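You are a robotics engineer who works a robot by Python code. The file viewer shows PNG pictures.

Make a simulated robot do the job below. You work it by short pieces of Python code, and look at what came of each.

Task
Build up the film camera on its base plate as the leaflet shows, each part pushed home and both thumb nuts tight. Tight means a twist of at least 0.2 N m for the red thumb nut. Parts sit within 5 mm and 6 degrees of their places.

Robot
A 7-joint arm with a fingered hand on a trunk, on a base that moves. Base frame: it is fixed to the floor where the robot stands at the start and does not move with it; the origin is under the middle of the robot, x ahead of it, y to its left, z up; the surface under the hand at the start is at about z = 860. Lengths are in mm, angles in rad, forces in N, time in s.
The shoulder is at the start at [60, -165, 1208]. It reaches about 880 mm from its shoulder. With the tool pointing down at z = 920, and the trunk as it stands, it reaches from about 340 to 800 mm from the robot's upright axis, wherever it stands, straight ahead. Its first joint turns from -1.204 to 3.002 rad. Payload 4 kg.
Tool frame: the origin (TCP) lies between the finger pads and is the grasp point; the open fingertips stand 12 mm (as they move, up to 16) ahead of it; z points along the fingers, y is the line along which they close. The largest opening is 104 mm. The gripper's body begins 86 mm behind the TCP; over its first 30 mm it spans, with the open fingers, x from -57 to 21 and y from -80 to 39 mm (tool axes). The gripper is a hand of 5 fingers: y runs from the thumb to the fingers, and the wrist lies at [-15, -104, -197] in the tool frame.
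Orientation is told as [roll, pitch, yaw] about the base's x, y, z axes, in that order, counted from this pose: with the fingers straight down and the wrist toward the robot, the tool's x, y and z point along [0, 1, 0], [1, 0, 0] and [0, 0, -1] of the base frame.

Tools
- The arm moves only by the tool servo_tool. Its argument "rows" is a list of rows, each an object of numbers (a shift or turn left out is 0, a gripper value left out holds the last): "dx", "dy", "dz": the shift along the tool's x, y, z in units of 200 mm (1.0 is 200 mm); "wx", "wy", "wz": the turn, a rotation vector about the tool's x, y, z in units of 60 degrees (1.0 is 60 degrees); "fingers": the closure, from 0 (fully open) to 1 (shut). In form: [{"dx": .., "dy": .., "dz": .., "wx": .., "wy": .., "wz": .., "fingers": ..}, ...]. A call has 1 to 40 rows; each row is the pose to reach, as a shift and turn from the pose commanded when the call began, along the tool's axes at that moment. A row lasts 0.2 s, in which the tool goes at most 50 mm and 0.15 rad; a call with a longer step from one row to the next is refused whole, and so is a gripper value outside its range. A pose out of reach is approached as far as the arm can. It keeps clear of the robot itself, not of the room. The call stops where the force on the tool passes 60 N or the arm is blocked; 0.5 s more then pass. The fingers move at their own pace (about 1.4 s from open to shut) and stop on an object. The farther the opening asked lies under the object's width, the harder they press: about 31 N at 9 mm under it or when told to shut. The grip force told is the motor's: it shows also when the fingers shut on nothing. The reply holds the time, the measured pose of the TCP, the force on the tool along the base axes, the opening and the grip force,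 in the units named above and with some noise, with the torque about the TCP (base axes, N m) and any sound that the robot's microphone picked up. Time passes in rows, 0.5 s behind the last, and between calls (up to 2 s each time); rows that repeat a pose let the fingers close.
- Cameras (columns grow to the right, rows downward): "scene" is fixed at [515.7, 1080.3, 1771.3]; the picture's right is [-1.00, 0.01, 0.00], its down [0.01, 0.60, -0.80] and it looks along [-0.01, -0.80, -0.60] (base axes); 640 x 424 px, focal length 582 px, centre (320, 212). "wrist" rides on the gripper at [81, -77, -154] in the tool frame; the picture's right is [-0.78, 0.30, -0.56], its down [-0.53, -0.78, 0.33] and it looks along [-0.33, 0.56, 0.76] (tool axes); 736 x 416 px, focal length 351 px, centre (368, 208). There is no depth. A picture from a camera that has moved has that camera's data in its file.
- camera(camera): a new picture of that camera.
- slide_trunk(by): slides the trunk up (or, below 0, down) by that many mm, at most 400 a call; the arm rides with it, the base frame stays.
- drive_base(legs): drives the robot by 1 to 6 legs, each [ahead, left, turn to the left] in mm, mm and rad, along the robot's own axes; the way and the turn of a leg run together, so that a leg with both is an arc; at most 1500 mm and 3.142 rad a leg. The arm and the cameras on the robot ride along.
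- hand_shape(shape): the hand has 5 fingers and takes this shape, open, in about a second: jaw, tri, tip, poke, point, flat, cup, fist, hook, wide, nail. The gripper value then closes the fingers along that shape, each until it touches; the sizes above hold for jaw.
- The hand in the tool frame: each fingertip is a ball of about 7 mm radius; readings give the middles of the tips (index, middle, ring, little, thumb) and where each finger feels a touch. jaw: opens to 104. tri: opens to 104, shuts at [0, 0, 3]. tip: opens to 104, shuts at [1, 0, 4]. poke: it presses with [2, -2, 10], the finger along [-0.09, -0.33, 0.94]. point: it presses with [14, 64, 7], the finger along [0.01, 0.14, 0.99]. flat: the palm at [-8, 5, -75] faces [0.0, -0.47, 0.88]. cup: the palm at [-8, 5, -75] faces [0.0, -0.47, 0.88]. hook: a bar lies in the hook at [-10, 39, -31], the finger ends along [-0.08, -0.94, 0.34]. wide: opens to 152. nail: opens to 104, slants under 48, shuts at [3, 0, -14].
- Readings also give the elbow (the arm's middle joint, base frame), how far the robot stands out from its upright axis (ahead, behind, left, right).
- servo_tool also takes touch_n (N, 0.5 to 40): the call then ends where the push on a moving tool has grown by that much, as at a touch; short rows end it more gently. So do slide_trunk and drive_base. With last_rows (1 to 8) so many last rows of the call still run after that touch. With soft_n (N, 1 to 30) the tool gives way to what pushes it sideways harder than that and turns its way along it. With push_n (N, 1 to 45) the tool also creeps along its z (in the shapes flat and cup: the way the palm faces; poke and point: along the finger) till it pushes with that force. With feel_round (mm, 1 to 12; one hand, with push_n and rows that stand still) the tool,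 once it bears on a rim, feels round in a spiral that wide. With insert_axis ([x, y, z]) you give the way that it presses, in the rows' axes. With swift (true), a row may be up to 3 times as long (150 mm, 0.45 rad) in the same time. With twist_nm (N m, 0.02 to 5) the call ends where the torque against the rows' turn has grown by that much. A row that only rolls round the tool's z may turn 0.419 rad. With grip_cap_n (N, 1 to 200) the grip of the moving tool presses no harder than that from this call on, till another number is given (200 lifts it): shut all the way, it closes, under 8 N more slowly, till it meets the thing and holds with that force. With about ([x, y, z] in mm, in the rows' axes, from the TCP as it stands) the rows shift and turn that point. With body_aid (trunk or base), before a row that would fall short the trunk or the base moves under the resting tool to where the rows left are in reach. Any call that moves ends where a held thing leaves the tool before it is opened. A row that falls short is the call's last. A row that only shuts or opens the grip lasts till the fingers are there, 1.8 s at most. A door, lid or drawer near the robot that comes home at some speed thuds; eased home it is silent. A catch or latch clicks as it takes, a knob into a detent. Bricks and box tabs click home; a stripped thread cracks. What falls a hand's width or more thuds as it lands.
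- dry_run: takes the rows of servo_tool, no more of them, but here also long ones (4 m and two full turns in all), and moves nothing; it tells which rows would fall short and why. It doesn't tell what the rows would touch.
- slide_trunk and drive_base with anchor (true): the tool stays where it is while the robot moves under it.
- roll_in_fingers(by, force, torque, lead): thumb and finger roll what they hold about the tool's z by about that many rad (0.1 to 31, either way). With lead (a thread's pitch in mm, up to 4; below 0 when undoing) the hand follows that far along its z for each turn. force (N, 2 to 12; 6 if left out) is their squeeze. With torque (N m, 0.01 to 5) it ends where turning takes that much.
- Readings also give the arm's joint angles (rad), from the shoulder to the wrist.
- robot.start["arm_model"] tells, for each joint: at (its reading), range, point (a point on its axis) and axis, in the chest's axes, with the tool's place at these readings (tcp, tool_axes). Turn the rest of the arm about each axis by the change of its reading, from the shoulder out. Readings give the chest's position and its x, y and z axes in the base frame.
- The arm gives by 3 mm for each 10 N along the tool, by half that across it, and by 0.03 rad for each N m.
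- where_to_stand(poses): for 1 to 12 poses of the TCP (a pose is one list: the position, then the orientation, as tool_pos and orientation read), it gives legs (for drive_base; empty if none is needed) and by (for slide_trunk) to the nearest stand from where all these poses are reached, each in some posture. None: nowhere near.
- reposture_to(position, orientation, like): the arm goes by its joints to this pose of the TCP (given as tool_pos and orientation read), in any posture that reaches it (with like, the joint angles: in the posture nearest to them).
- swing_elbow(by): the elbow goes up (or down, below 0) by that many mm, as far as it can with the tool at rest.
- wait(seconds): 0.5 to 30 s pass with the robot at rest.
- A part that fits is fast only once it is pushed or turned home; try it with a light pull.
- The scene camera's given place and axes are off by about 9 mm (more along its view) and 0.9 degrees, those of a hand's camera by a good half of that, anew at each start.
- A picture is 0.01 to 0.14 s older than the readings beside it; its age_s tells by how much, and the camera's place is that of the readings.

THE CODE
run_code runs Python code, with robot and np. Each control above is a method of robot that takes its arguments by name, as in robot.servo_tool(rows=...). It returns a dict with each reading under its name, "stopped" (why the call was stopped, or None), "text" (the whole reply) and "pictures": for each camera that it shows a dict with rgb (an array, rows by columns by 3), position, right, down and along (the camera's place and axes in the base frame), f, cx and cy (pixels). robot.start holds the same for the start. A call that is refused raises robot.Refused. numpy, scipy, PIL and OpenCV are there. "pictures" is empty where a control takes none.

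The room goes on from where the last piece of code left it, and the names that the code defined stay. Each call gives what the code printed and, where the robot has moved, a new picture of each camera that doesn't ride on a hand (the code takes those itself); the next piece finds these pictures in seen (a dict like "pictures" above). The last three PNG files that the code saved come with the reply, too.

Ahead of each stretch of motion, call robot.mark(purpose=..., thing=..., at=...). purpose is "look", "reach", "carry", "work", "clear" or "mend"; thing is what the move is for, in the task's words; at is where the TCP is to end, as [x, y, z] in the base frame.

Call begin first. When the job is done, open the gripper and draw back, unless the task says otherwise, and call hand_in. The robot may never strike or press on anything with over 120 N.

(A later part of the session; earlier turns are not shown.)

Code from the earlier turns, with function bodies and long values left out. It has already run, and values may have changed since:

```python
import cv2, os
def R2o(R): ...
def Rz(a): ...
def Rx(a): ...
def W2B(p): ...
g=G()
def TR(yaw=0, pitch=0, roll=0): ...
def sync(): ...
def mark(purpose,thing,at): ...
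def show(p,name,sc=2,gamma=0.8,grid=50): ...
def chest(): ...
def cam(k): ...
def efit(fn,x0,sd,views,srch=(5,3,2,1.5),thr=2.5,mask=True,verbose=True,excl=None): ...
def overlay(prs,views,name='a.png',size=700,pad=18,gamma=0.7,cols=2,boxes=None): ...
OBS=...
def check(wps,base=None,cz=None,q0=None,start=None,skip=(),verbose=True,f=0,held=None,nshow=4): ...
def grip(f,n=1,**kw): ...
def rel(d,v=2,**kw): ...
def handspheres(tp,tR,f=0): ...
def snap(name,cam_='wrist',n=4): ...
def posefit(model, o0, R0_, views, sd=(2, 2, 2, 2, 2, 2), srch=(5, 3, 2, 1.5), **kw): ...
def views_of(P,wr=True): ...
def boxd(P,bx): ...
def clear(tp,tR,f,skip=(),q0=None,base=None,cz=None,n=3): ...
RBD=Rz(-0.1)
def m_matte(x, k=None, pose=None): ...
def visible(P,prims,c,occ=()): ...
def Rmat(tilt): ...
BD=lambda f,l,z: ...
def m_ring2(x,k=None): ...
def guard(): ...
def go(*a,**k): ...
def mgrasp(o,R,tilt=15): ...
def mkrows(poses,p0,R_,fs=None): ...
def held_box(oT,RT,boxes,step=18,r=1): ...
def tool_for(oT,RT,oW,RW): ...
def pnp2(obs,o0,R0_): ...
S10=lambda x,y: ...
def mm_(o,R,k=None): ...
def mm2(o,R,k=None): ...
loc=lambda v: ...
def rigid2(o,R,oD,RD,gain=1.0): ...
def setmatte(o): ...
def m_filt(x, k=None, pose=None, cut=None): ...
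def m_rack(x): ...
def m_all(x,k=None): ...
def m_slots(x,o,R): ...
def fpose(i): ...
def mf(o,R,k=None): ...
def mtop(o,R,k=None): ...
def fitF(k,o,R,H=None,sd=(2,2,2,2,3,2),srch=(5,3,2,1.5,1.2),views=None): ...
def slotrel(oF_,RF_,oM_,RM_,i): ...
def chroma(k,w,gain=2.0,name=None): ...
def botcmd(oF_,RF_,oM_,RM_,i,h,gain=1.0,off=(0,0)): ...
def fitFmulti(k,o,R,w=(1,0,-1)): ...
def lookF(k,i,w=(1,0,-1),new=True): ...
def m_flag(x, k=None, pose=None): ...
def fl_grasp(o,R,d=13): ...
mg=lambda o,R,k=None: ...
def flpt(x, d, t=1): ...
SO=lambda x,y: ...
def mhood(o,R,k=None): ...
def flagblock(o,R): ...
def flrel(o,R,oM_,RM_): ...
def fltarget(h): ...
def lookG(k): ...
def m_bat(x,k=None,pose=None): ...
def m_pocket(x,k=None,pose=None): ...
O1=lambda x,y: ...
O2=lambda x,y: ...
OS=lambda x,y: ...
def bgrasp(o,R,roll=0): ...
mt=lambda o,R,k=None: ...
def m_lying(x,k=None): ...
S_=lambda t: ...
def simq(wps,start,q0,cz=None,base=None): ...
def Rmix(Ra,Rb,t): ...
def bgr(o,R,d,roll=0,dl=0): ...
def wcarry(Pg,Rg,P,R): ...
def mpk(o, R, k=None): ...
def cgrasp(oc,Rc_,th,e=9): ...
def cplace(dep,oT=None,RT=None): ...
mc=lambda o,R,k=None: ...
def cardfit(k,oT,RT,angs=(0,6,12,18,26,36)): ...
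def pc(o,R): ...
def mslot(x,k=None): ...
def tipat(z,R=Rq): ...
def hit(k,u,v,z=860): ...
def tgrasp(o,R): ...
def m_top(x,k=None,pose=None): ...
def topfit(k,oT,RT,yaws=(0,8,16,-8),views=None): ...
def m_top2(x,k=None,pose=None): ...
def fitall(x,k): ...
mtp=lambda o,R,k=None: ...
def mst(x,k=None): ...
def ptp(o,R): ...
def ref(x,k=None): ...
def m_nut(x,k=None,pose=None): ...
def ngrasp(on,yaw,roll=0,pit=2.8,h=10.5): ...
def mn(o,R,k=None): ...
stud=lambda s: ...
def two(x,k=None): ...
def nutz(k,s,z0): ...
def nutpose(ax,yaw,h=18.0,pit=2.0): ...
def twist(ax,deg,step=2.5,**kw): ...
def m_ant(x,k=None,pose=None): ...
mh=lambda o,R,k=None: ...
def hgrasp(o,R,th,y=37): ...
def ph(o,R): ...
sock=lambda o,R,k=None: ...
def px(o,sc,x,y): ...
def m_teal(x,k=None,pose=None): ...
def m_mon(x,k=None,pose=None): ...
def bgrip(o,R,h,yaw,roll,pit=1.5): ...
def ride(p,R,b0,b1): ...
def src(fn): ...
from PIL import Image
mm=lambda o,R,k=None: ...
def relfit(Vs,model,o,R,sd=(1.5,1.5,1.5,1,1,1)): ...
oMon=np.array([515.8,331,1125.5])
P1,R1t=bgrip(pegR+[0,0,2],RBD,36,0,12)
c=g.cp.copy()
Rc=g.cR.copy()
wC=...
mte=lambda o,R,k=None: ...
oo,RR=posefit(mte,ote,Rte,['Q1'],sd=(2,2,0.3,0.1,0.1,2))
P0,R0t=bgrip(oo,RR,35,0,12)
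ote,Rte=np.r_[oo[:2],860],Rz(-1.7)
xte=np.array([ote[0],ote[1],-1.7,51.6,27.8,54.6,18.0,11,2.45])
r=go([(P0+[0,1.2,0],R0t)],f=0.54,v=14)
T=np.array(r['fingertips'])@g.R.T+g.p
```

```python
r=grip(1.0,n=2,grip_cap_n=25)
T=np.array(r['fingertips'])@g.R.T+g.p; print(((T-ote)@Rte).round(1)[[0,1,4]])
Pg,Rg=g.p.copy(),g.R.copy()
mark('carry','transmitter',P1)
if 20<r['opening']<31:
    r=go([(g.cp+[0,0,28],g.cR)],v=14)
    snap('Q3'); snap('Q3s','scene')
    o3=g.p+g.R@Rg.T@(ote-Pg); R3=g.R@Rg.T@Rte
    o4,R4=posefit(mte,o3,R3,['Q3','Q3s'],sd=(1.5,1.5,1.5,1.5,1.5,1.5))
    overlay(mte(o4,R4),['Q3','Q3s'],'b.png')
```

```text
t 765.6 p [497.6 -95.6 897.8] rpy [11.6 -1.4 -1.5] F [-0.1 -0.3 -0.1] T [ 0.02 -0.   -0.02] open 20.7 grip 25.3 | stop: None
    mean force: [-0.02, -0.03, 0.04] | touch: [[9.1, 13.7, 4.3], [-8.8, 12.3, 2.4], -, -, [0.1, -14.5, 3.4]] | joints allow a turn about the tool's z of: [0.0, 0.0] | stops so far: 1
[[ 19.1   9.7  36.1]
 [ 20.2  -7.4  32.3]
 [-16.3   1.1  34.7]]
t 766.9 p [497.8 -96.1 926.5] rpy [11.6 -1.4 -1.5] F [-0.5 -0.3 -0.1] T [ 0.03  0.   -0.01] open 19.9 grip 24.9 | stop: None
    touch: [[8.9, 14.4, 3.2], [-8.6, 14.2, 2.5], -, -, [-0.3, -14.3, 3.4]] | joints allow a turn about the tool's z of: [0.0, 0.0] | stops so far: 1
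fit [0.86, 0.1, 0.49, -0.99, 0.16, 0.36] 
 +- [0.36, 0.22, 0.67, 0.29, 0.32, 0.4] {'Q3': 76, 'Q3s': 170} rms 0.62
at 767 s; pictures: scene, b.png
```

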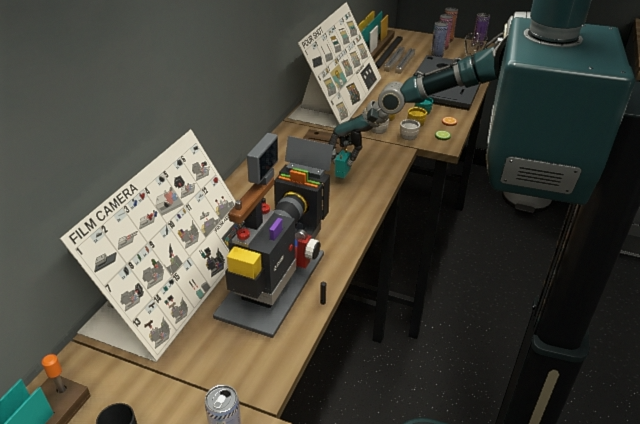

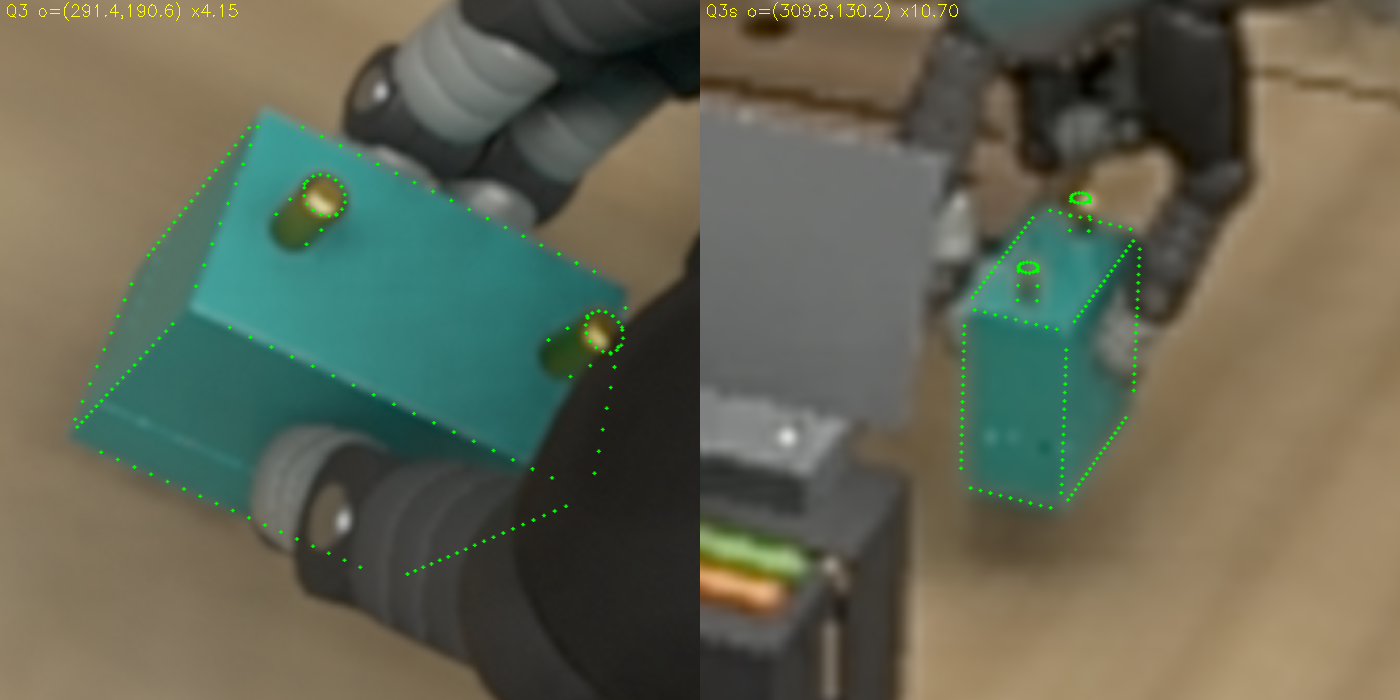

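```python
oT=g.R.T@(o4-g.p); RT=g.R.T@R4; print(oT.round(1))
pegR=np.array([515.0,440.6,1125.0])
P1,R1t=tool_for(oT,RT,pegR,Rz(0.8)); print(P1.round(1),np.degrees(R2o(R1t)).round(1))
hb=held_box(oT,RT,[([-14,-26,0],[14,26,55])],step=12)
wD=[(g.cp+[25,0,105],g.cR),(np.array([610,130,1190.]),R1t),(np.array([605,400,1230.]),R1t),(P1+[25,8,40],R1t),(P1+[0,0,26],R1t)]
check(wD,f=0.75,held=hb,skip=('teal','tealp'),nshow=5); print(simq(wD+[(P1,R1t)],(g.cp,g.cR),g.q))
go(wD,v=35,dry=True)
```

```text
[-7.3 -1.8 36.6]
[ 515.8  439.8 1162.3] [12.6 -1.6  0.6]
ik err 0.000 margin (0.27, 6) q [ 0.92  0.25 -0.95  1.93  0.4  -1.74  1.25] elbow [ 349.  108. 1216.]
    arm [('mon', 53, 22, 0.97), ('flag', 72, 6, 0.97), ('monf', 117, 22, 0.97), ('pegR', 120, 22, 0.97), ('flagb', 126, 6, 0.97)]
    hand [('mon', 14, 44, 0.97), ('pegR', 38, 13, 0.97), ('handle', 52, 13, 0.97), ('flag', 58, 52, 0.42), ('table', 64, 13, 0.0)]
    held [('pegR', 11, 35, 0.97), ('handle', 28, 0, 0.97), ('mon', 35, 0, 0.88), ('flag', 36, 60, 0.42), ('table', 40, 70, 0.0)]
(array([ 0.87169614,  0.26261594, -0.97927197,  1.92318053,  0.36490504,
       -1.68503226,  1.25440883]), {'err': np.float64(0.0), 'm': np.float64(0.28), 'j': 6, 'step': np.float64(0.11), 'q2': np.float64(1.37), 'q6': np.float64(0.4), 'n': 25})
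25 rows: every row is in reach
fingertips at the last pose, as now bent (base frame): [[665.0, 212.0, 1183.0], [658.0, 195.0, 1180.0], [624.0, 176.0, 1243.0], [618.0, 165.0, 1245.0], [627.0, 217.0, 1182.0]]
at 767 s; pictures: scene
```

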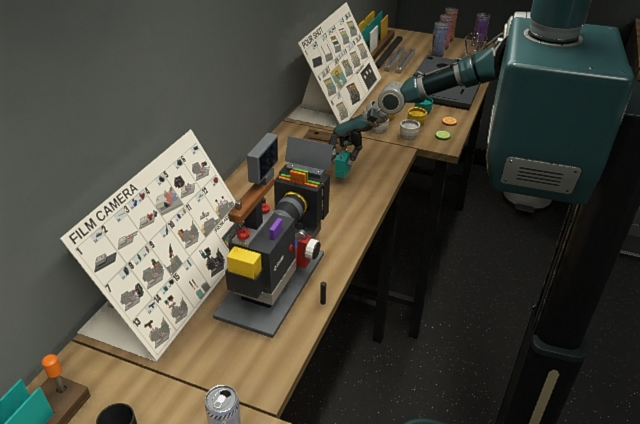

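```python
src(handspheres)
for dz in (26,13,0,-3):
    for f_ in (0.78,0.6):
        S=handspheres(P1+[0,0,dz],R1t,f_); d=boxd(S[:,:3],OBS['mon'])-S[:,3]; i=np.argsort(d)[:3]; print(dz,f_,[(int(j),d[j].round(1),S[j].round().tolist()) for j in i])
```

```text
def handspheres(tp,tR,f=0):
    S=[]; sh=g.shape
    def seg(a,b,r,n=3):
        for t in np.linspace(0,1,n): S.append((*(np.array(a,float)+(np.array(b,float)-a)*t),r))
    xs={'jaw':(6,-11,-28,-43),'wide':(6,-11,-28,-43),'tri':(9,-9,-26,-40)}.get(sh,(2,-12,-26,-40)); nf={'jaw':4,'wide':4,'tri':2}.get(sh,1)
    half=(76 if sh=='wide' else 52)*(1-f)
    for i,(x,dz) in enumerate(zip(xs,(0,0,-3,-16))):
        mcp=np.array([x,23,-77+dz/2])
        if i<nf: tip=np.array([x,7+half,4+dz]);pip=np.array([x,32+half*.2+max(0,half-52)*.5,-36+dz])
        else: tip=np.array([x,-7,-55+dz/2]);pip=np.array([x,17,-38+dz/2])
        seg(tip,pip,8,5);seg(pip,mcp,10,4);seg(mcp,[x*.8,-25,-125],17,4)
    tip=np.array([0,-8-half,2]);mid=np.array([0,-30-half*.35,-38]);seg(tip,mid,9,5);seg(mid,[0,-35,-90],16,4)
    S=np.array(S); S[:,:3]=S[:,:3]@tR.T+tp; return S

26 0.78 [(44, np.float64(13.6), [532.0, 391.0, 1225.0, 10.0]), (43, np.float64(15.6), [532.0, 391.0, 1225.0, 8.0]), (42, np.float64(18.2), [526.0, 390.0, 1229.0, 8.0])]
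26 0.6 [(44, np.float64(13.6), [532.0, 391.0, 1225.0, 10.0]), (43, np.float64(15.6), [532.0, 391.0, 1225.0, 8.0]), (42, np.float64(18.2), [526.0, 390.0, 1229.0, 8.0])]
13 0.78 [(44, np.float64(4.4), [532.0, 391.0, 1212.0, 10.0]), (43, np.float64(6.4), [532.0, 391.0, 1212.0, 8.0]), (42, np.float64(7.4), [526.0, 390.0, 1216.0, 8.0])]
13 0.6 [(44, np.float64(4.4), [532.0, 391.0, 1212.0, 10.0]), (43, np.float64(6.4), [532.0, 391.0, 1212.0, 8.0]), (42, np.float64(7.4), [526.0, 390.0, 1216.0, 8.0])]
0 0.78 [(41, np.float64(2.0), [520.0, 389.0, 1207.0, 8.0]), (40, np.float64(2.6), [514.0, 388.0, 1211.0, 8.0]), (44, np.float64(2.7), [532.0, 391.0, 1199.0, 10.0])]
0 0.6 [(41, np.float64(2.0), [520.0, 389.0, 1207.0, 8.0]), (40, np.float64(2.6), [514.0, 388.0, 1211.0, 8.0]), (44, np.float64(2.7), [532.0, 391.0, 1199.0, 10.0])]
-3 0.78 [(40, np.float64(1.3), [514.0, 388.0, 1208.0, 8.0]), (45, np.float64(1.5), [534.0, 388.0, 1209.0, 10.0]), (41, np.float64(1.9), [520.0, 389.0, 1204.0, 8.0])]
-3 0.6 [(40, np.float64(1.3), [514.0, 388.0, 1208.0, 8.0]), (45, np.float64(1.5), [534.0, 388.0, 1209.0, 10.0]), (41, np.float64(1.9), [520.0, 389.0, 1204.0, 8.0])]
at 767 s; pictures: none, as the robot has not moved
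```

```python
mark('carry','transmitter',P1)
r=go(wD,v=35,w=0.1,hold=2)
snap('Q4'); snap('Q4s','scene')
o5=g.p+g.R@oT; R5=g.R@RT; print(o5.round(1),g.cp.round(1))
res=relfit([['Q4'],['Q4s'],['Q4','Q4s']],mte,o5,R5)
a,Ra,b,Rb=res[2]
overlay(mte(a,Ra)+mh(b,Rb)[:1]+mh(b,Rb)[2:]+mm(oMon,RBD),['Q4','Q4s'],'b.png')
show(cam('Q4'),'a.png')
```

```text
t 773.1 p [ 513.3  443.2 1184. ] rpy [12.4 -1.7  1. ] F [-0.2  1.4 -0.9] T [ 0.   -0.01  0.02] open 19.7 grip 24.7 | stop: None
    mean force: [-0.15, -0.21, -0.88] | touch: [[10.0, 13.2, 4.5], [-9.3, 13.0, 2.7], -, -, [1.7, -15.1, 2.9]] | joints allow a turn about the tool's z of: [1.571, -4.189] | stops so far: 1
[ 512.5  443.9 1146.7] [ 515.8  439.8 1188.3]
['Q4'] part [ 1.8  0.5 -0.5] [ 0.1 -0.1  0.2] handle [ 0.9  0.5 -0. ] [-0.3  0.3  0.2] | part in handle [-2.3 58.2 22.8]
['Q4s'] part [ 1.9 -0.2  1.5] [-0.7  0.2  0.3] handle [ 1.8 -2.4  1.5] [ 0.6 -0.2  1.8] | part in handle [-3.1 60.3 23.3]
['Q4', 'Q4s'] part [1.3 0.6 1.5] [-0.1 -0.4  0. ] handle [0.  0.9 3.4] [0.5 0.  0.5] | part in handle [-1.9 57.8 21.4]
at 773 s; pictures: scene, b.png, a.png
```

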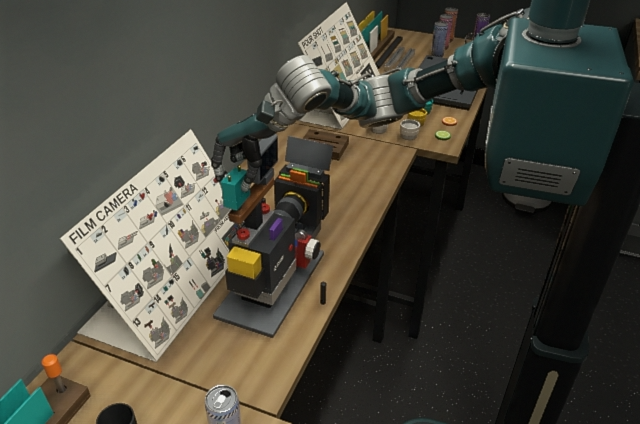

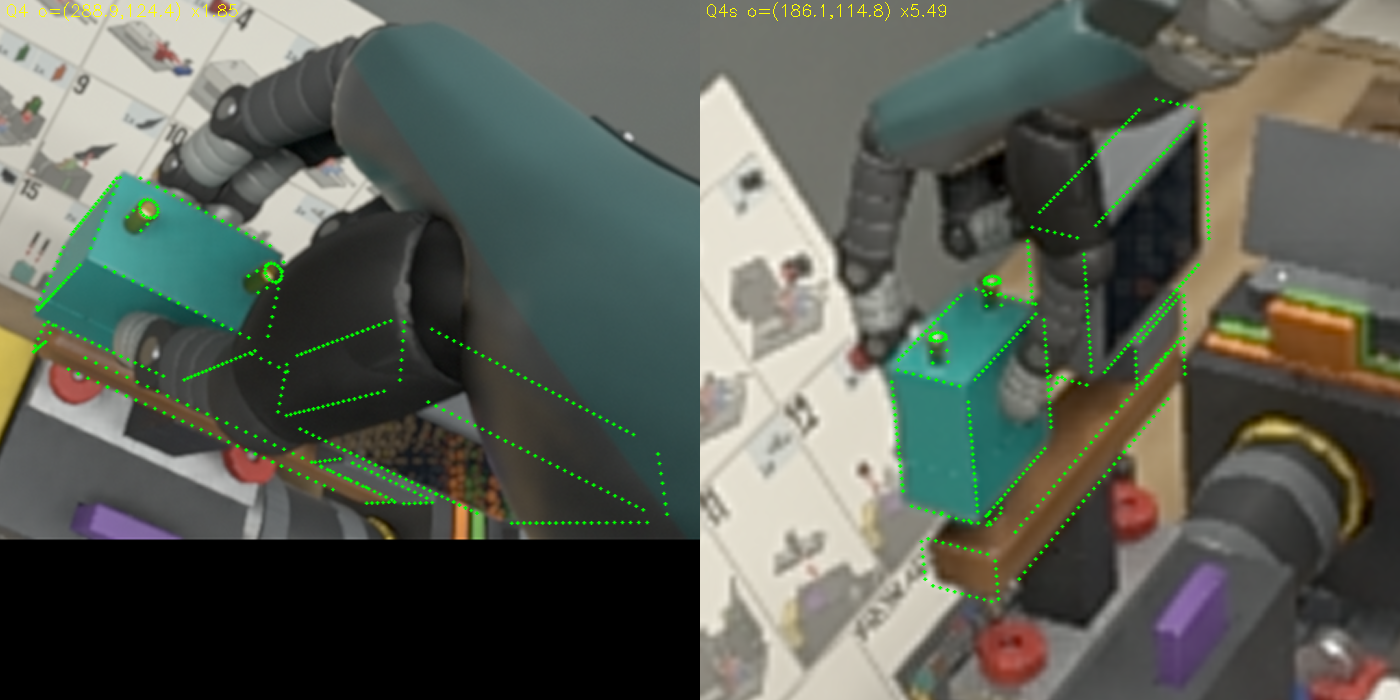

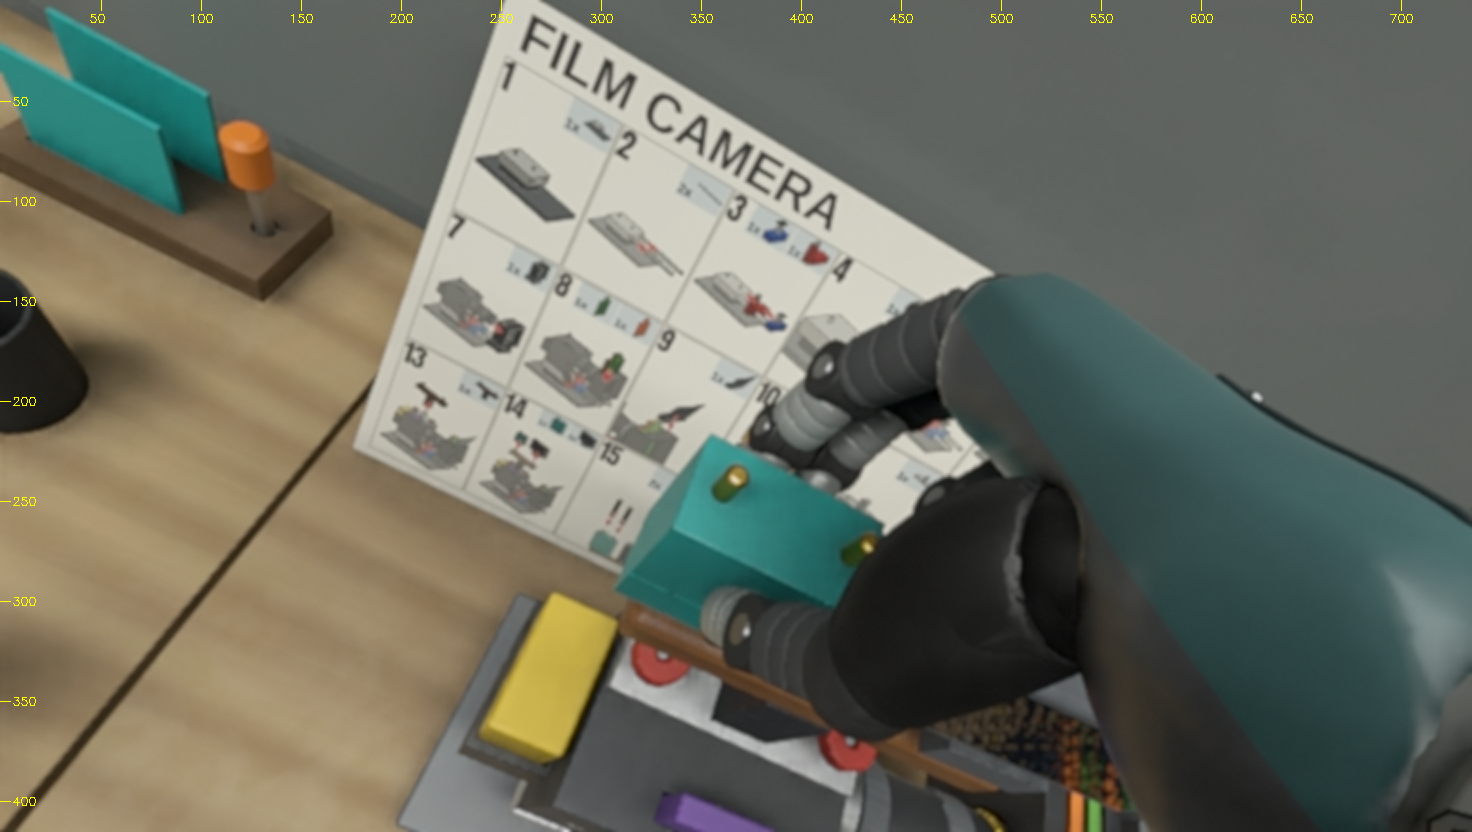

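```python
def regs(Vs):
    for V in Vs: print(V,'ref',efit(ref,np.zeros(3),[2,2,1],V,verbose=False).round(1))
regs([['Q4'],['Q4s'],['O4'],['O4s'],['O9'],['O9s']])
oT=g.R.T@(a-g.p); RT=g.R.T@Ra
r=rel([1.0,-2.2,-1.5],v=2.5)
snap('Q5'); snap('Q5s','scene')
o5=g.p+g.R@oT; R5=g.R@RT; print(o5.round(1),g.cp.round(1))
res=relfit([['Q5'],['Q5s'],['Q5','Q5s']],mte,o5,R5); regs([['Q5'],['Q5s']])
a,Ra,b,Rb=res[2]
overlay(mte(a,Ra)+mh(b,Rb)[:1],['Q5','Q5s'],'b.png')
```

```text
['Q4'] ref [-0.8  0.6 -0.8]
['Q4s'] ref [ 0.6 -0.6 -0.5]
['O4'] ref [ 0.2  1.2 -2.1]
['O4s'] ref [ 0.8 -0.7 -0.7]
['O9'] ref [-0.1  0.2 -1.4]
['O9s'] ref [ 0.7 -0.7 -0.6]
t 773.8 p [ 515.   438.9 1183. ] rpy [12.4 -1.7  1. ] F [ 0.1  0.3 -0.7] T [-0.01 -0.    0.01] open 19.7 grip 25.2 | stop: None
    touch: [[8.8, 12.9, 3.9], [-9.2, 12.8, 2.7], -, -, [1.2, -15.5, 3.3]] | joints allow a turn about the tool's z of: [1.571, -4.189] | stops so far: 1
    tips [8.3, 16.5, 4.5] [1.2, -19.0, 3.0] [[8.8, 12.9, 3.9], [-9.2, 12.8, 2.7], None, None, [1.2, -15.5, 3.3]]
[ 515.6  440.2 1147.2] [ 516.8  437.6 1186.8]
['Q5'] part [-0.9  0.2 -1.9] [ 0.1 -0.4  0.8] handle [ 1.6 -0.9 -0.6] [0.1 0.2 0.3] | part in handle [-2.7 55.6 22.5]
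['Q5s'] part [-0.5 -0.4 -0.6] [-0.7 -0.4  1.1] handle [ 2.1 -2.1  1.6] [0.5 0.  1.1] | part in handle [-2.8 56.2 21.6]
['Q5', 'Q5s'] part [-1.2  0.3 -0.8] [-0.1 -0.5  0.8] handle [ 0.8 -0.3  2.7] [0.6 0.1 0.7] | part in handle [-2.2 55.  20.4]
['Q5'] ref [-0.5  0.  -0.5]
['Q5s'] ref [ 0.7 -0.6 -0.6]
at 774 s; pictures: scene, b.png
```

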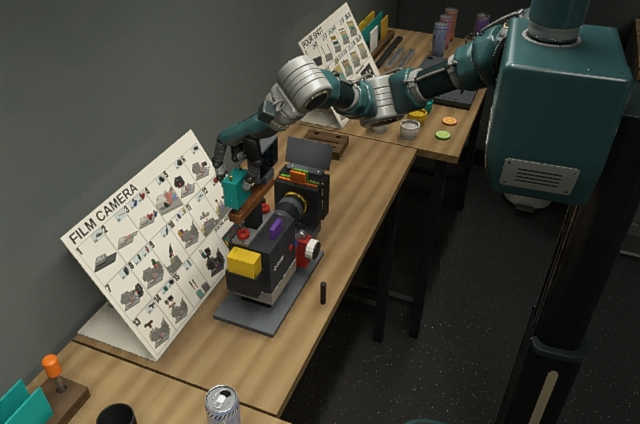

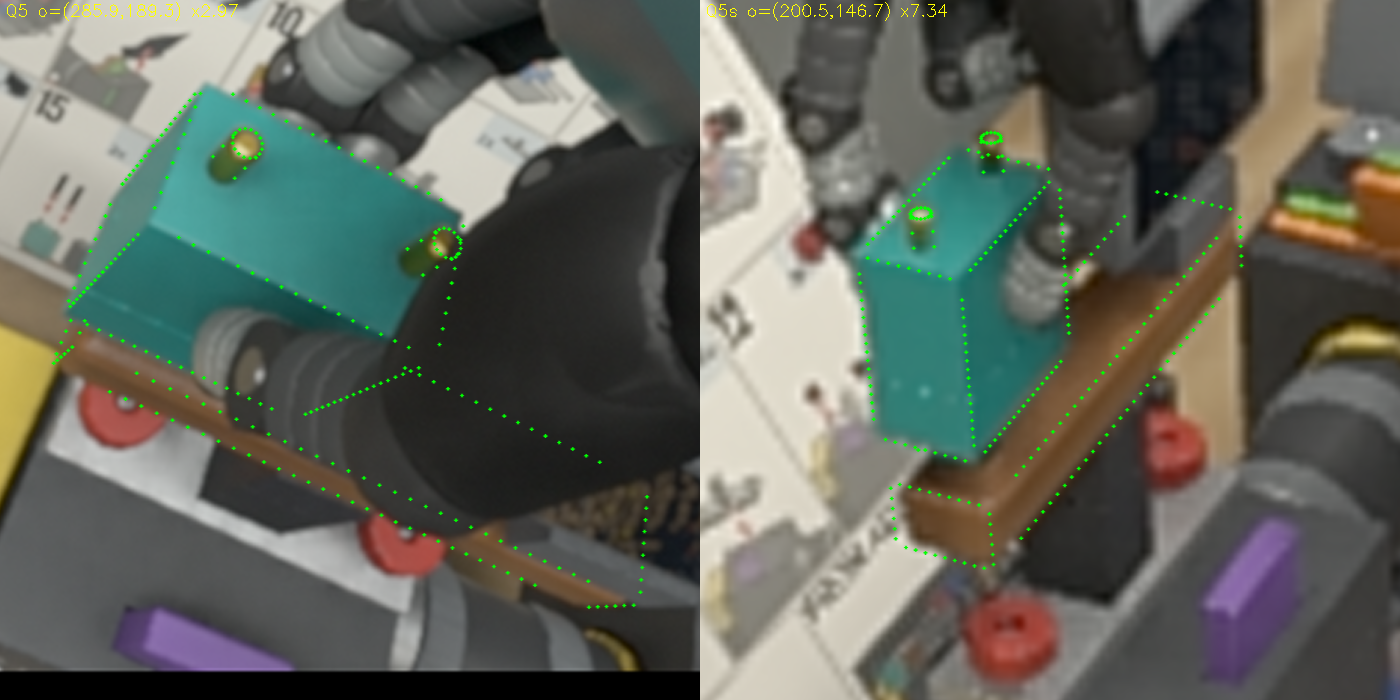

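```python
oT=g.R.T@(a-g.p); RT=g.R.T@Ra
mark('work','transmitter',P1)
c=g.cp.copy()
r=go([(c+[0.9,0.3,-2],g.cR),(c+[0.9,0.3,-27],g.cR)],v=2.4,rnd=1,ease=False,touch_n=4)
if r['stopped']: sync()
snap('Q6'); snap('Q6s','scene')
o5=g.p+g.R@oT; R5=g.R@RT; print(o5.round(1))
res=relfit([['Q6'],['Q6s'],['Q6','Q6s']],mte,o5,R5)
a,Ra,b,Rb=res[2]; print(a.round(1))
overlay(mte(a,Ra)+mh(b,Rb)[:1],['Q6','Q6s'],'b.png')
```

```text
t 776.6 p [ 517.2  437.8 1164.3] rpy [12.4 -1.7  1. ] F [ 0.9  0.7 -0.3] T [ 0.01 -0.01  0.02] open 19.7 grip 25.5 | stop: stopped in row 12: the force on the tool changed by as much as was asked; the commanded pose now lies on the row's line, as far along as the tool got
    touch: [[9.6, 12.8, 4.0], [-9.2, 12.5, 3.4], -, [-52.2, 10.2, -52.5], [0.7, -15.0, 3.1]] | joints allow a turn about the tool's z of: [1.745, -4.014] | stops so far: 1 | stopped in row 12: the force on the tool changed by as much as was asked; the commanded pose now lies on the row's line, as far along as the tool got
[ 516.5  439.4 1127.7]
['Q6'] part [-0.1  0.5 -0.3] [1.  0.  0.9] handle [ 1.3 -0.8 -0.5] [-0.3 -0.7  0.6] | part in handle [-0.7 55.   4.6]
['Q6s'] part [-1.2  0.9 -1. ] [0.9 1.  0.6] handle [ 2.  -1.1  1.2] [-0.  -0.1  0.1] | part in handle [-2.4 55.6  2.2]
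['Q6', 'Q6s'] part [ 0.1  0.4 -1.4] [1.  0.3 1. ] handle [ 0.8 -0.1  2. ] [-0.3 -0.8  0.6] | part in handle [ 0.2 54.1  1. ]
[ 516.7  439.8 1126.4]
at 777 s; pictures: scene, b.png
```

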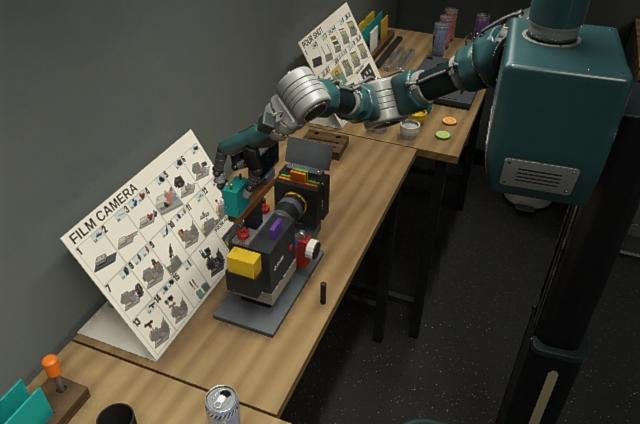

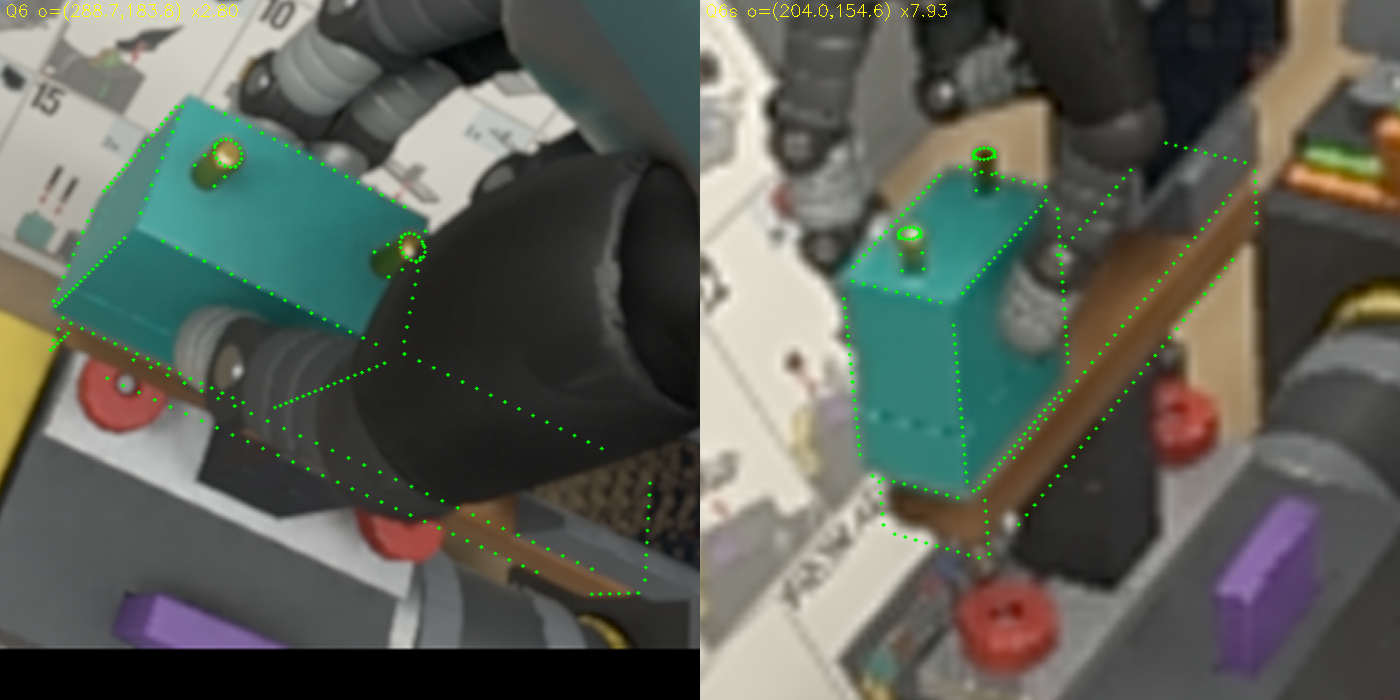

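```python
oT=g.R.T@(a-g.p); RT=g.R.T@Ra
piv=a+[0,0,12]; Rr=Rx(-2.5)
pp=piv+Rr@(g.cp-piv); RR=Rr@g.cR; print((pp-g.cp).round(1))
z0=g.p[2]
r=go([(pp+[0,0.5,-1],RR),(pp+[0,0.5,-11],RR)],v=1.8,w=0.03,rnd=0.5,ease=False,touch_n=14)
if r['stopped']: sync()
print(g.p[2]-z0)
snap('Q7'); snap('Q7s','scene')
o5=g.p+g.R@oT; R5=g.R@RT; print(o5.round(1))
res=relfit([['Q7'],['Q7s'],['Q7','Q7s']],mte,a,Ra)
a,Ra,b,Rb=res[2]; print(a.round(1))
overlay(mte(a,Ra)+mh(b,Rb)[:1],['Q7','Q7s'],'b.png')
```

```text
[0.  1.1 0.1]
t 778.5 p [ 517.4  441.7 1161.2] rpy [10.2 -1.7  0.8] F [ 0.5  2.2 13.8] T [-0.1  -0.01  0.05] open 20.0 grip 25.6 | stop: None
    touch: [[8.8, 13.2, 3.7], [-9.0, 13.2, 3.2], -, [-50.8, 11.2, -54.6], [1.7, -14.6, 2.8]] | joints allow a turn about the tool's z of: [1.745, -4.014] | stops so far: 1
-3.099999999999909
[ 516.9  442.3 1123.2]
['Q7'] part [-0.6 -0.3 -0.4] [0.7 0.  1.5] handle [ 1.7 -0.8  0.6] [-0.3 -0.  -0.1] | part in handle [-1.4 54.5  2. ]
['Q7s'] part [-0.4  2.7 -2.6] [-0.7  1.2  0.3] handle [ 2.  -0.8  1. ] [-0.1 -0.1  0.8] | part in handle [-1.5 57.6 -0.6]
['Q7', 'Q7s'] part [ 0.   2.4 -2.4] [-1.1  0.4  0.6] handle [ 1.2 -0.3  1.4] [-0.3 -0.3  0.2] | part in handle [-0.3 56.8 -0.9]
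[ 516.7  442.2 1123.9]
at 779 s; pictures: scene, b.png
```

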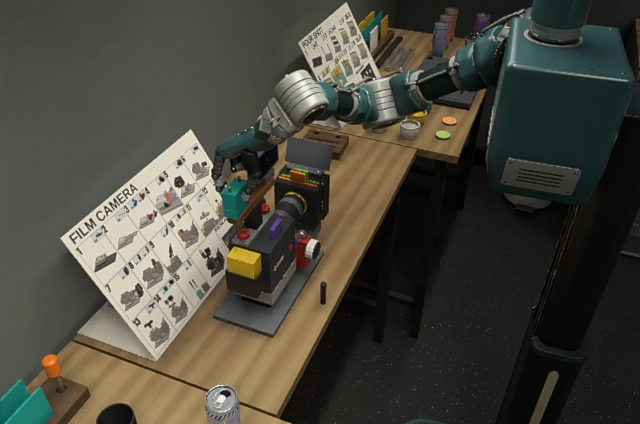

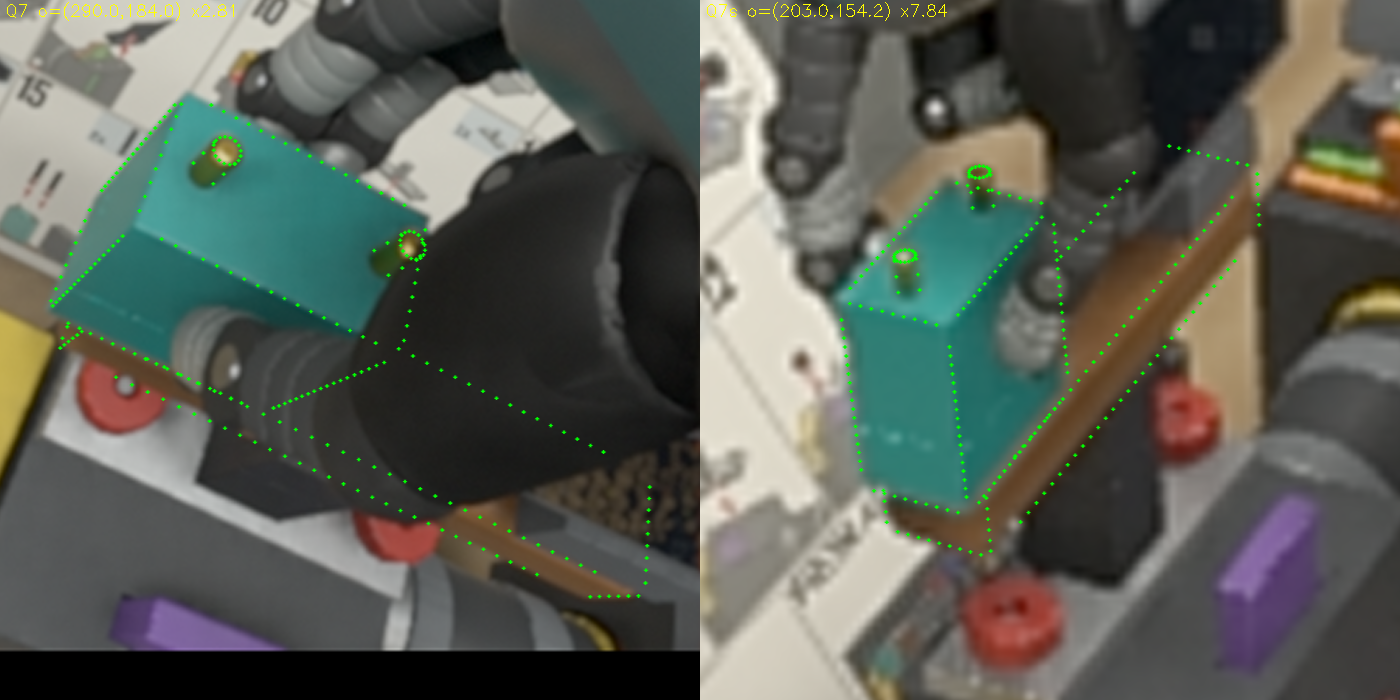

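```python
ims=[]
for k in ('O2','O3','O4','O6','O7','O8'):
    p=cam(k); A=np.clip(p.get('flt',p['rgb']),0,255).astype(np.float32)[185:345,255:435]
    A=cv2.resize(A,None,fx=2.7,fy=2.7,interpolation=cv2.INTER_CUBIC); A=np.ascontiguousarray((255*(np.clip(A,0,255)/255)**0.7).astype(np.uint8))
    for x in range(0,180,20): cv2.line(A,(int(x*2.7),0),(int(x*2.7),A.shape[0]),(255,255,0),1)
    for y in range(0,160,20): cv2.line(A,(0,int(y*2.7)),(A.shape[1],int(y*2.7)),(255,255,0),1)
    cv2.putText(A,k,(5,20),0,0.7,(255,0,0),2); ims.append(A)
Image.fromarray(np.vstack([np.hstack(ims[:3]),np.hstack(ims[3:])])).save('a.png')
# in-hand pose from each wrist view alone, the same prior for all
oT0=Rg.T@np.zeros(3)
for i,l in enumerate(g.log[-22:]): print(len(g.log)-22+i,l['t'],W2B(l['tool_pos']).round(1),l['opening'])
```

```text
242 728.2 [ 513.9  388.1 1075.9] 21.3
243 731.0 [ 514.6  387.2 1076. ] 37.9
244 732.9 [ 437.2  384.4 1093.5] 37.9
245 735.0 [ 408.9  476.3 1094.4] 37.9
246 738.5 [434.7 567.  977.7] 51.2
247 740.7 [434.1 566.2 921.7] 45.2
248 742.4 [433.9 566.3 921.4] 20.3
249 743.7 [432.8 566.9 951.2] 17.2
250 747.8 [ 520.2  328.8 1213.5] 16.5
251 748.8 [ 514.   329.6 1204.9] 16.6
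252 750.8 [ 517.9  330.1 1188.3] 16.6
253 752.8 [ 519.4  327.8 1186.3] 16.1
254 755.1 [ 518.   328.1 1185.6] 16.0
255 757.8 [ 518.3  327.7 1187.3] 50.3
256 762.4 [496.7 -98.4 959.4] 53.5
257 763.9 [497.9 -95.5 897.8] 48.4
258 765.6 [497.6 -95.6 897.8] 20.7
259 766.9 [497.8 -96.1 926.5] 19.9
260 773.1 [ 513.3  443.2 1184. ] 19.7
261 773.8 [ 515.   438.9 1183. ] 19.7
262 776.6 [ 517.2  437.8 1164.3] 19.7
263 778.5 [ 517.4  441.7 1161.2] 20.0
at 779 s; pictures: a.png
```

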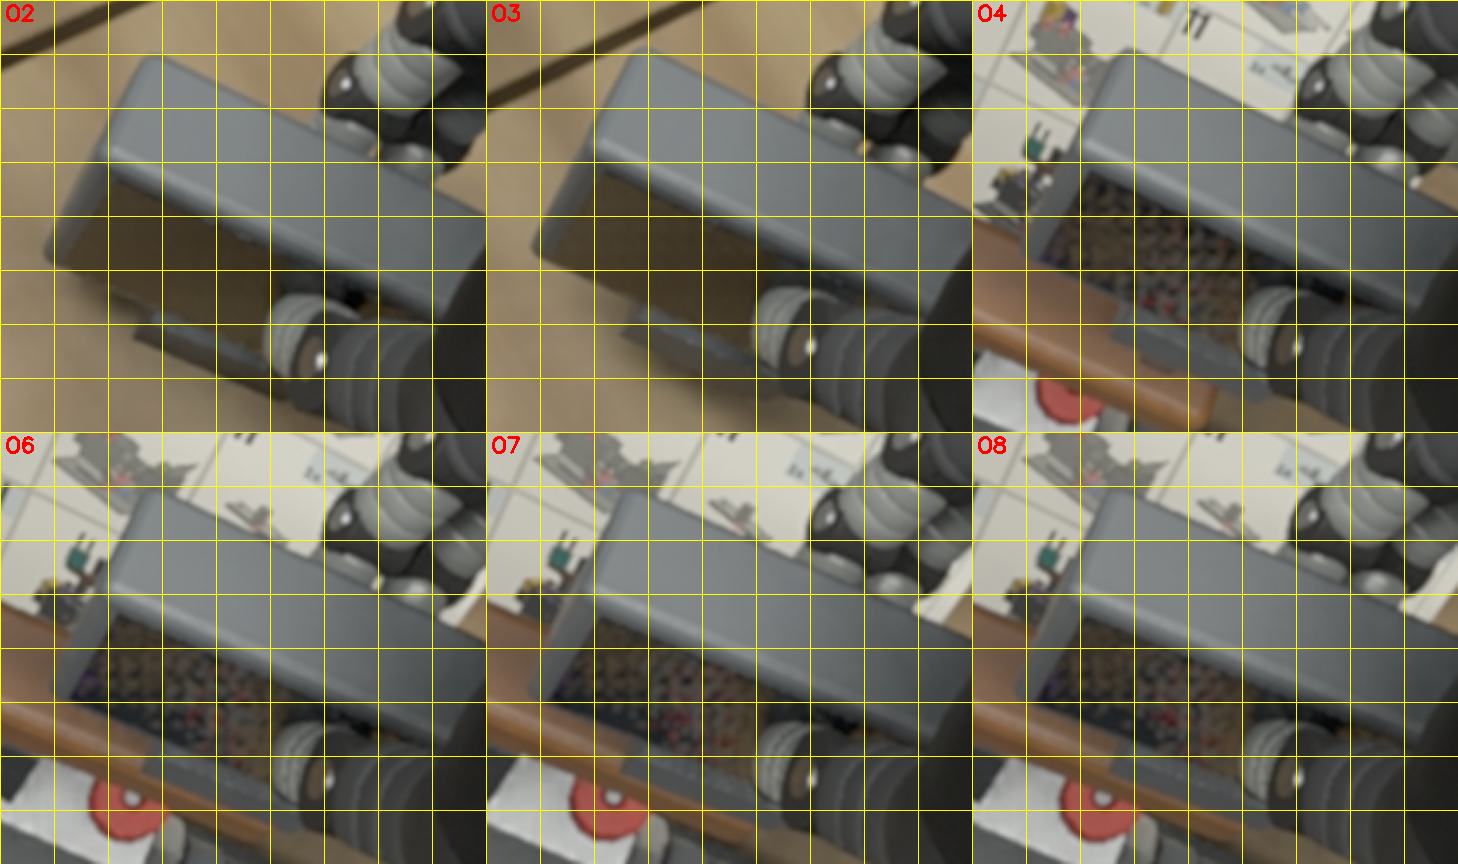

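```python
oTe=np.array([516.2,441.0,1123.9]); oMon=np.array([516.2,331,1124.4])
OBS['teal']=(oTe,RBD,[-14,-26,0],[14,26,55]); OBS['tealp']=(oTe,RBD,[-3,-21,55],[3,21,66])
OBS['mon']=(oMon,RBD,[-12,-48,18],[12,48,80.5]); OBS['monf']=(oMon,RBD,[-14,-20,0],[14,20,18])
print(g.cp.round(1),g.p.round(1))
A1=np.array([371.8,363.3,860]); A2=np.array([624,139.7,860.])
def agrip(o,h,yaw,roll=0,pit=0):
    Rt=TR(yaw,pit,roll); return o+[0,0,h]-Rt@[0,-1,3.4],Rt
st=(g.cp+[0,5,50],g.cR)
for yaw in (0,15,30,45):
    P,Rt=agrip(A1,42,yaw); w=[(np.array([430,430,1195.]),Rmix(g.cR,Rt,.5)),(P+[0,0,120],Rt),(P,Rt)]
    print('ant1',yaw); check(w,start=st,f=0.7,skip=('ant1',),nshow=4); print('   ',simq(w,st,g.q)[1])
st2=agrip(np.array([516.2,459,1178.5]),42+35,25)
q2_,_=simq([st2],st,g.q)
for yaw in (45,60,75,90,105):
    P,Rt=agrip(A2,42,yaw); w=[(np.array([610,380,1255.]),Rmix(st2[1],Rt,.25)),(np.array([635,150,1180.]),Rt),(P+[0,0,120],Rt),(P,Rt)]
    print('ant2',yaw); check(w,start=st2,q0=q2_,f=0.7,skip=('ant2',),nshow=4); print('   ',simq(w,st2,q2_)[1])
```

```text
[ 517.2  439.4 1153.4] [ 517.4  441.7 1161.2]
ant1 0
ik err 0.000 margin (0.02, 6) q [ 0.55  0.47 -1.5   1.91 -0.07 -1.49  1.59] elbow [ 248.   31. 1144.]
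    arm [('knob', 51, 22, 0.94), ('tower', 65, 22, 0.94), ('mon', 73, 22, 0.0), ('flag', 77, 6, 0.06)]
    hand [('tealp', 1, 13, 0.06), ('knob', 4, 35, 0.94), ('teal', 9, 13, 0.06), ('tower', 19, 48, 0.94)]
    {'err': np.float64(0.0), 'm': np.float64(0.02), 'j': 6, 'step': np.float64(0.12), 'q2': np.float64(0.48), 'q6': np.float64(1.49), 'n': 14}
ant1 15
ik err 0.000 margin (0.09, 6) q [ 0.52  0.54 -1.46  1.94 -0.05 -1.29  1.35] elbow [ 238.    7. 1149.]
    arm [('knob', 45, 22, 0.94), ('tower', 58, 22, 0.94), ('mon', 73, 22, 0.0), ('body', 73, 22, 0.83)]
    hand [('tealp', 0, 13, 0.06), ('knob', 0, 48, 0.94), ('teal', 9, 13, 0.06), ('tower', 12, 48, 0.94)]
    {'err': np.float64(0.0), 'm': np.float64(0.1), 'j': 6, 'step': np.float64(0.1), 'q2': np.float64(0.56), 'q6': np.float64(1.29), 'n': 14}
ant1 30
ik err 0.000 margin (0.17, 6) q [ 0.5   0.6  -1.4   1.95  0.04 -1.09  1.07] elbow [ 231.  -12. 1156.]
    arm [('knob', 37, 22, 0.94), ('tower', 49, 22, 0.94), ('body', 65, 22, 0.83), ('mon', 73, 22, 0.0)]
    hand [('tealp', 0, 13, 0.06), ('knob', 1, 44, 0.83), ('teal', 9, 13, 0.06), ('tower', 11, 48, 0.94)]
    {'err': np.float64(0.0), 'm': np.float64(0.17), 'j': 6, 'step': np.float64(0.1), 'q2': np.float64(0.63), 'q6': np.float64(1.09), 'n': 14}
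ant1 45
ik err 0.000 margin (0.23, 6) q [ 0.5   0.64 -1.35  1.93  0.21 -0.91  0.73] elbow [ 228.  -25. 1163.]
    arm [('knob', 29, 22, 0.95), ('tower', 39, 22, 0.95), ('body', 56, 22, 0.95), ('ring', 68, 22, 0.95)]
    hand [('tealp', -1, 13, 0.05), ('knob', 6, 41, 0.89), ('teal', 8, 13, 0.11), ('body', 18, 48, 0.95)]
    {'err': np.float64(0.0), 'm': np.float64(0.23), 'j': 6, 'step': np.float64(0.1), 'q2': np.float64(0.69), 'q6': np.float64(0.91), 'n': 15}
ant2 45
ik err 0.000 margin (0.28, 6) q [ 0.61  0.63 -0.74  1.09  1.27 -0.8  -0.68] elbow [ 262.  -23. 1187.]
    arm [('flag', -26, 23, 0.86), ('flagb', -13, 23, 0.96), ('matte', -5, 23, 0.96), ('greenT', 25, 23, 0.96)]
    hand [('leaflet', 26, 5, 0.96), ('flag', 32, 12, 0.82), ('table', 33, 0, 0.96), ('matte', 40, 12, 0.96)]
    {'err': np.float64(0.0), 'm': np.float64(0.26), 'j': 6, 'step': np.float64(0.12), 'q2': np.float64(0.82), 'q6': np.float64(0.8), 'n': 20}
ant2 60
ik err 0.000 margin (0.28, 6) q [ 0.67  0.58 -0.7   0.93  1.43 -0.96 -1.09] elbow [ 281.   -5. 1190.]
    arm [('flag', -4, 23, 0.86), ('flagb', 16, 23, 0.96), ('matte', 21, 23, 0.96), ('greenT', 54, 23, 0.96)]
    hand [('leaflet', 25, 5, 0.96), ('table', 33, 0, 0.96), ('flag', 37, 12, 0.82), ('matte', 46, 12, 0.96)]
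    {'err': np.float64(0.0), 'm': np.float64(0.26), 'j': 6, 'step': np.float64(0.16), 'q2': np.float64(0.78), 'q6': np.float64(0.96), 'n': 20}
ant2 75
ik err 0.000 margin (0.29, 6) q [ 0.77  0.51 -0.71  0.72  1.51 -1.13 -1.44] elbow [ 307.   18. 1202.]
    arm [('flag', 23, 23, 0.86), ('flagb', 43, 23, 0.96), ('matte', 47, 23, 0.96), ('greenT', 82, 23, 0.96)]
    hand [('leaflet', 26, 18, 0.96), ('table', 33, 0, 0.96), ('flag', 43, 12, 0.82), ('matte', 48, 10, 0.96)]
    {'err': np.float64(0.0), 'm': np.float64(0.26), 'j': 6, 'step': np.float64(0.19), 'q2': np.float64(0.72), 'q6': np.float64(1.13), 'n': 20}
ant2 90
ik err 0.000 margin (0.29, 6) q [ 0.92  0.39 -0.75  0.4   1.54 -1.3  -1.81] elbow [ 344.   58. 1227.]
    arm [('flag', 47, 23, 0.86), ('matte', 64, 22, 0.9), ('flagb', 67, 23, 0.97), ('leaflet', 76, 22, 0.97)]
    hand [('leaflet', 25, 18, 0.97), ('table', 33, 0, 0.97), ('flag', 44, 9, 0.83), ('matte', 44, 9, 0.86)]
    {'err': np.float64(0.0), 'm': np.float64(0.26), 'j': 6, 'step': np.float64(0.19), 'q2': np.float64(0.65), 'q6': np.float64(1.3), 'n': 21}
ant2 105
ik err 0.041 margin (0.03, 4) q [ 1.06  0.26 -0.82  0.06  1.53 -1.41 -2.16] elbow [ 369.   95. 1253.]
    arm [('flag', 43, 13, 0.97), ('wall', 63, 16, 0.61), ('leaflet', 67, 22, 0.97), ('matte', 70, 22, 0.97)]
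    hand [('leaflet', 23, 48, 0.97), ('table', 33, 0, 0.97), ('flag', 38, 9, 0.84), ('matte', 39, 9, 0.97)]
    {'err': np.float64(0.047), 'm': np.float64(0.05), 'j': 4, 'step': np.float64(0.32), 'q2': np.float64(0.59), 'q6': np.float64(1.41), 'n': 23}
at 779 s; pictures: none, as the robot has not moved
```

```python
print(OBS['knob'],OBS['tower'],OBS['body'][2:])
q0=np.array([0.55,0.47,-1.5,1.91,-0.07,-1.49,1.59])
for yaw in (-50,-40,-30,-20,-10,0,60,75,90):
    P,Rt=agrip(A1,42,yaw); print(yaw,clear(P,Rt,0.72,skip=('ant1','table'),q0=q0)[1:],clear(P+[0,0,60],Rt,0.72,skip=('ant1','table'),q0=q0)[1:3])
for A in (A1,A2):
    print([v for v in views_of(A+[0,0,35]) if v[3]=='' and v[2]<330][-14:])
```

```text
([413, 283, 930], [432, 328, 976]) ([432, 291, 903], [465, 320, 993]) ()
-50 (np.float64(0.0), np.float64(0.02), [[(8, 'knob'), (27, 'tower'), (36, 'plate')], [(51, 'body'), (62, 'bat'), (64, 'knob')]]) (np.float64(0.0), np.float64(0.02))
-40 (np.float64(0.0), np.float64(0.09), [[(10, 'knob'), (28, 'tower'), (35, 'plate')], [(63, 'knob'), (69, 'body'), (77, 'tower')]]) (np.float64(0.0), np.float64(0.02))
-30 (np.float64(0.0), np.float64(0.18), [[(7, 'knob'), (28, 'tower'), (34, 'block')], [(61, 'knob'), (75, 'tower'), (82, 'body')]]) (np.float64(0.0), np.float64(0.02))
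-20 (np.float64(0.0), np.float64(0.28), [[(8, 'knob'), (27, 'tower'), (32, 'block')], [(58, 'knob'), (73, 'tower'), (83, 'body')]]) (np.float64(0.0), np.float64(0.12))
-10 (np.float64(0.0), np.float64(0.39), [[(7, 'knob'), (26, 'tower'), (32, 'block')], [(55, 'knob'), (69, 'tower'), (82, 'body')]]) (np.float64(0.0), np.float64(0.24))
0 (np.float64(0.0), np.float64(0.51), [[(4, 'knob'), (19, 'tower'), (33, 'block')], [(51, 'knob'), (65, 'tower'), (79, 'body')]]) (np.float64(0.0), np.float64(0.37))
60 (np.float64(0.0), np.float64(0.62), [[(6, 'knob'), (17, 'body'), (24, 'tower')], [(21, 'knob'), (29, 'tower'), (45, 'body')]]) (np.float64(0.0), np.float64(0.46))
75 (np.float64(0.0), np.float64(0.53), [[(12, 'knob'), (18, 'body'), (27, 'block')], [(13, 'knob'), (18, 'tower'), (34, 'body')]]) (np.float64(0.0), np.float64(0.53))
90 (np.float64(0.0), np.float64(0.22), [[(21, 'knob'), (23, 'body'), (31, 'block')], [(6, 'knob'), (9, 'tower'), (21, 'matte')]]) (np.float64(0.0), np.float64(0.3))
[('B1', [102.0, 348.0], 264, ''), ('B2', [57.0, 107.0], 263, ''), ('K2', [274.0, 153.0], 167, ''), ('F16', [46.0, 382.0], 318, ''), ('F17', [44.0, 381.0], 312, '')]
[('C3', [354.0, 107.0], 165, ''), ('C4', [400.0, 80.0], 145, ''), ('C5', [421.0, 84.0], 141, ''), ('C6', [422.0, 84.0], 141, ''), ('C7', [360.0, 96.0], 157, ''), ('C8', [363.0, 98.0], 158, ''), ('C9', [363.0, 98.0], 158, ''), ('F10', [251.0, 249.0], 195, ''), ('F11', [339.0, 244.0], 153, ''), ('F12', [368.0, 239.0], 145, ''), ('F13', [322.0, 237.0], 161, ''), ('H11', [231.0, 226.0], 227, ''), ('H12', [277.0, 190.0], 182, ''), ('H13', [261.0, 208.0], 200, '')]
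at 779 s; pictures: none, as the robot has not moved
```

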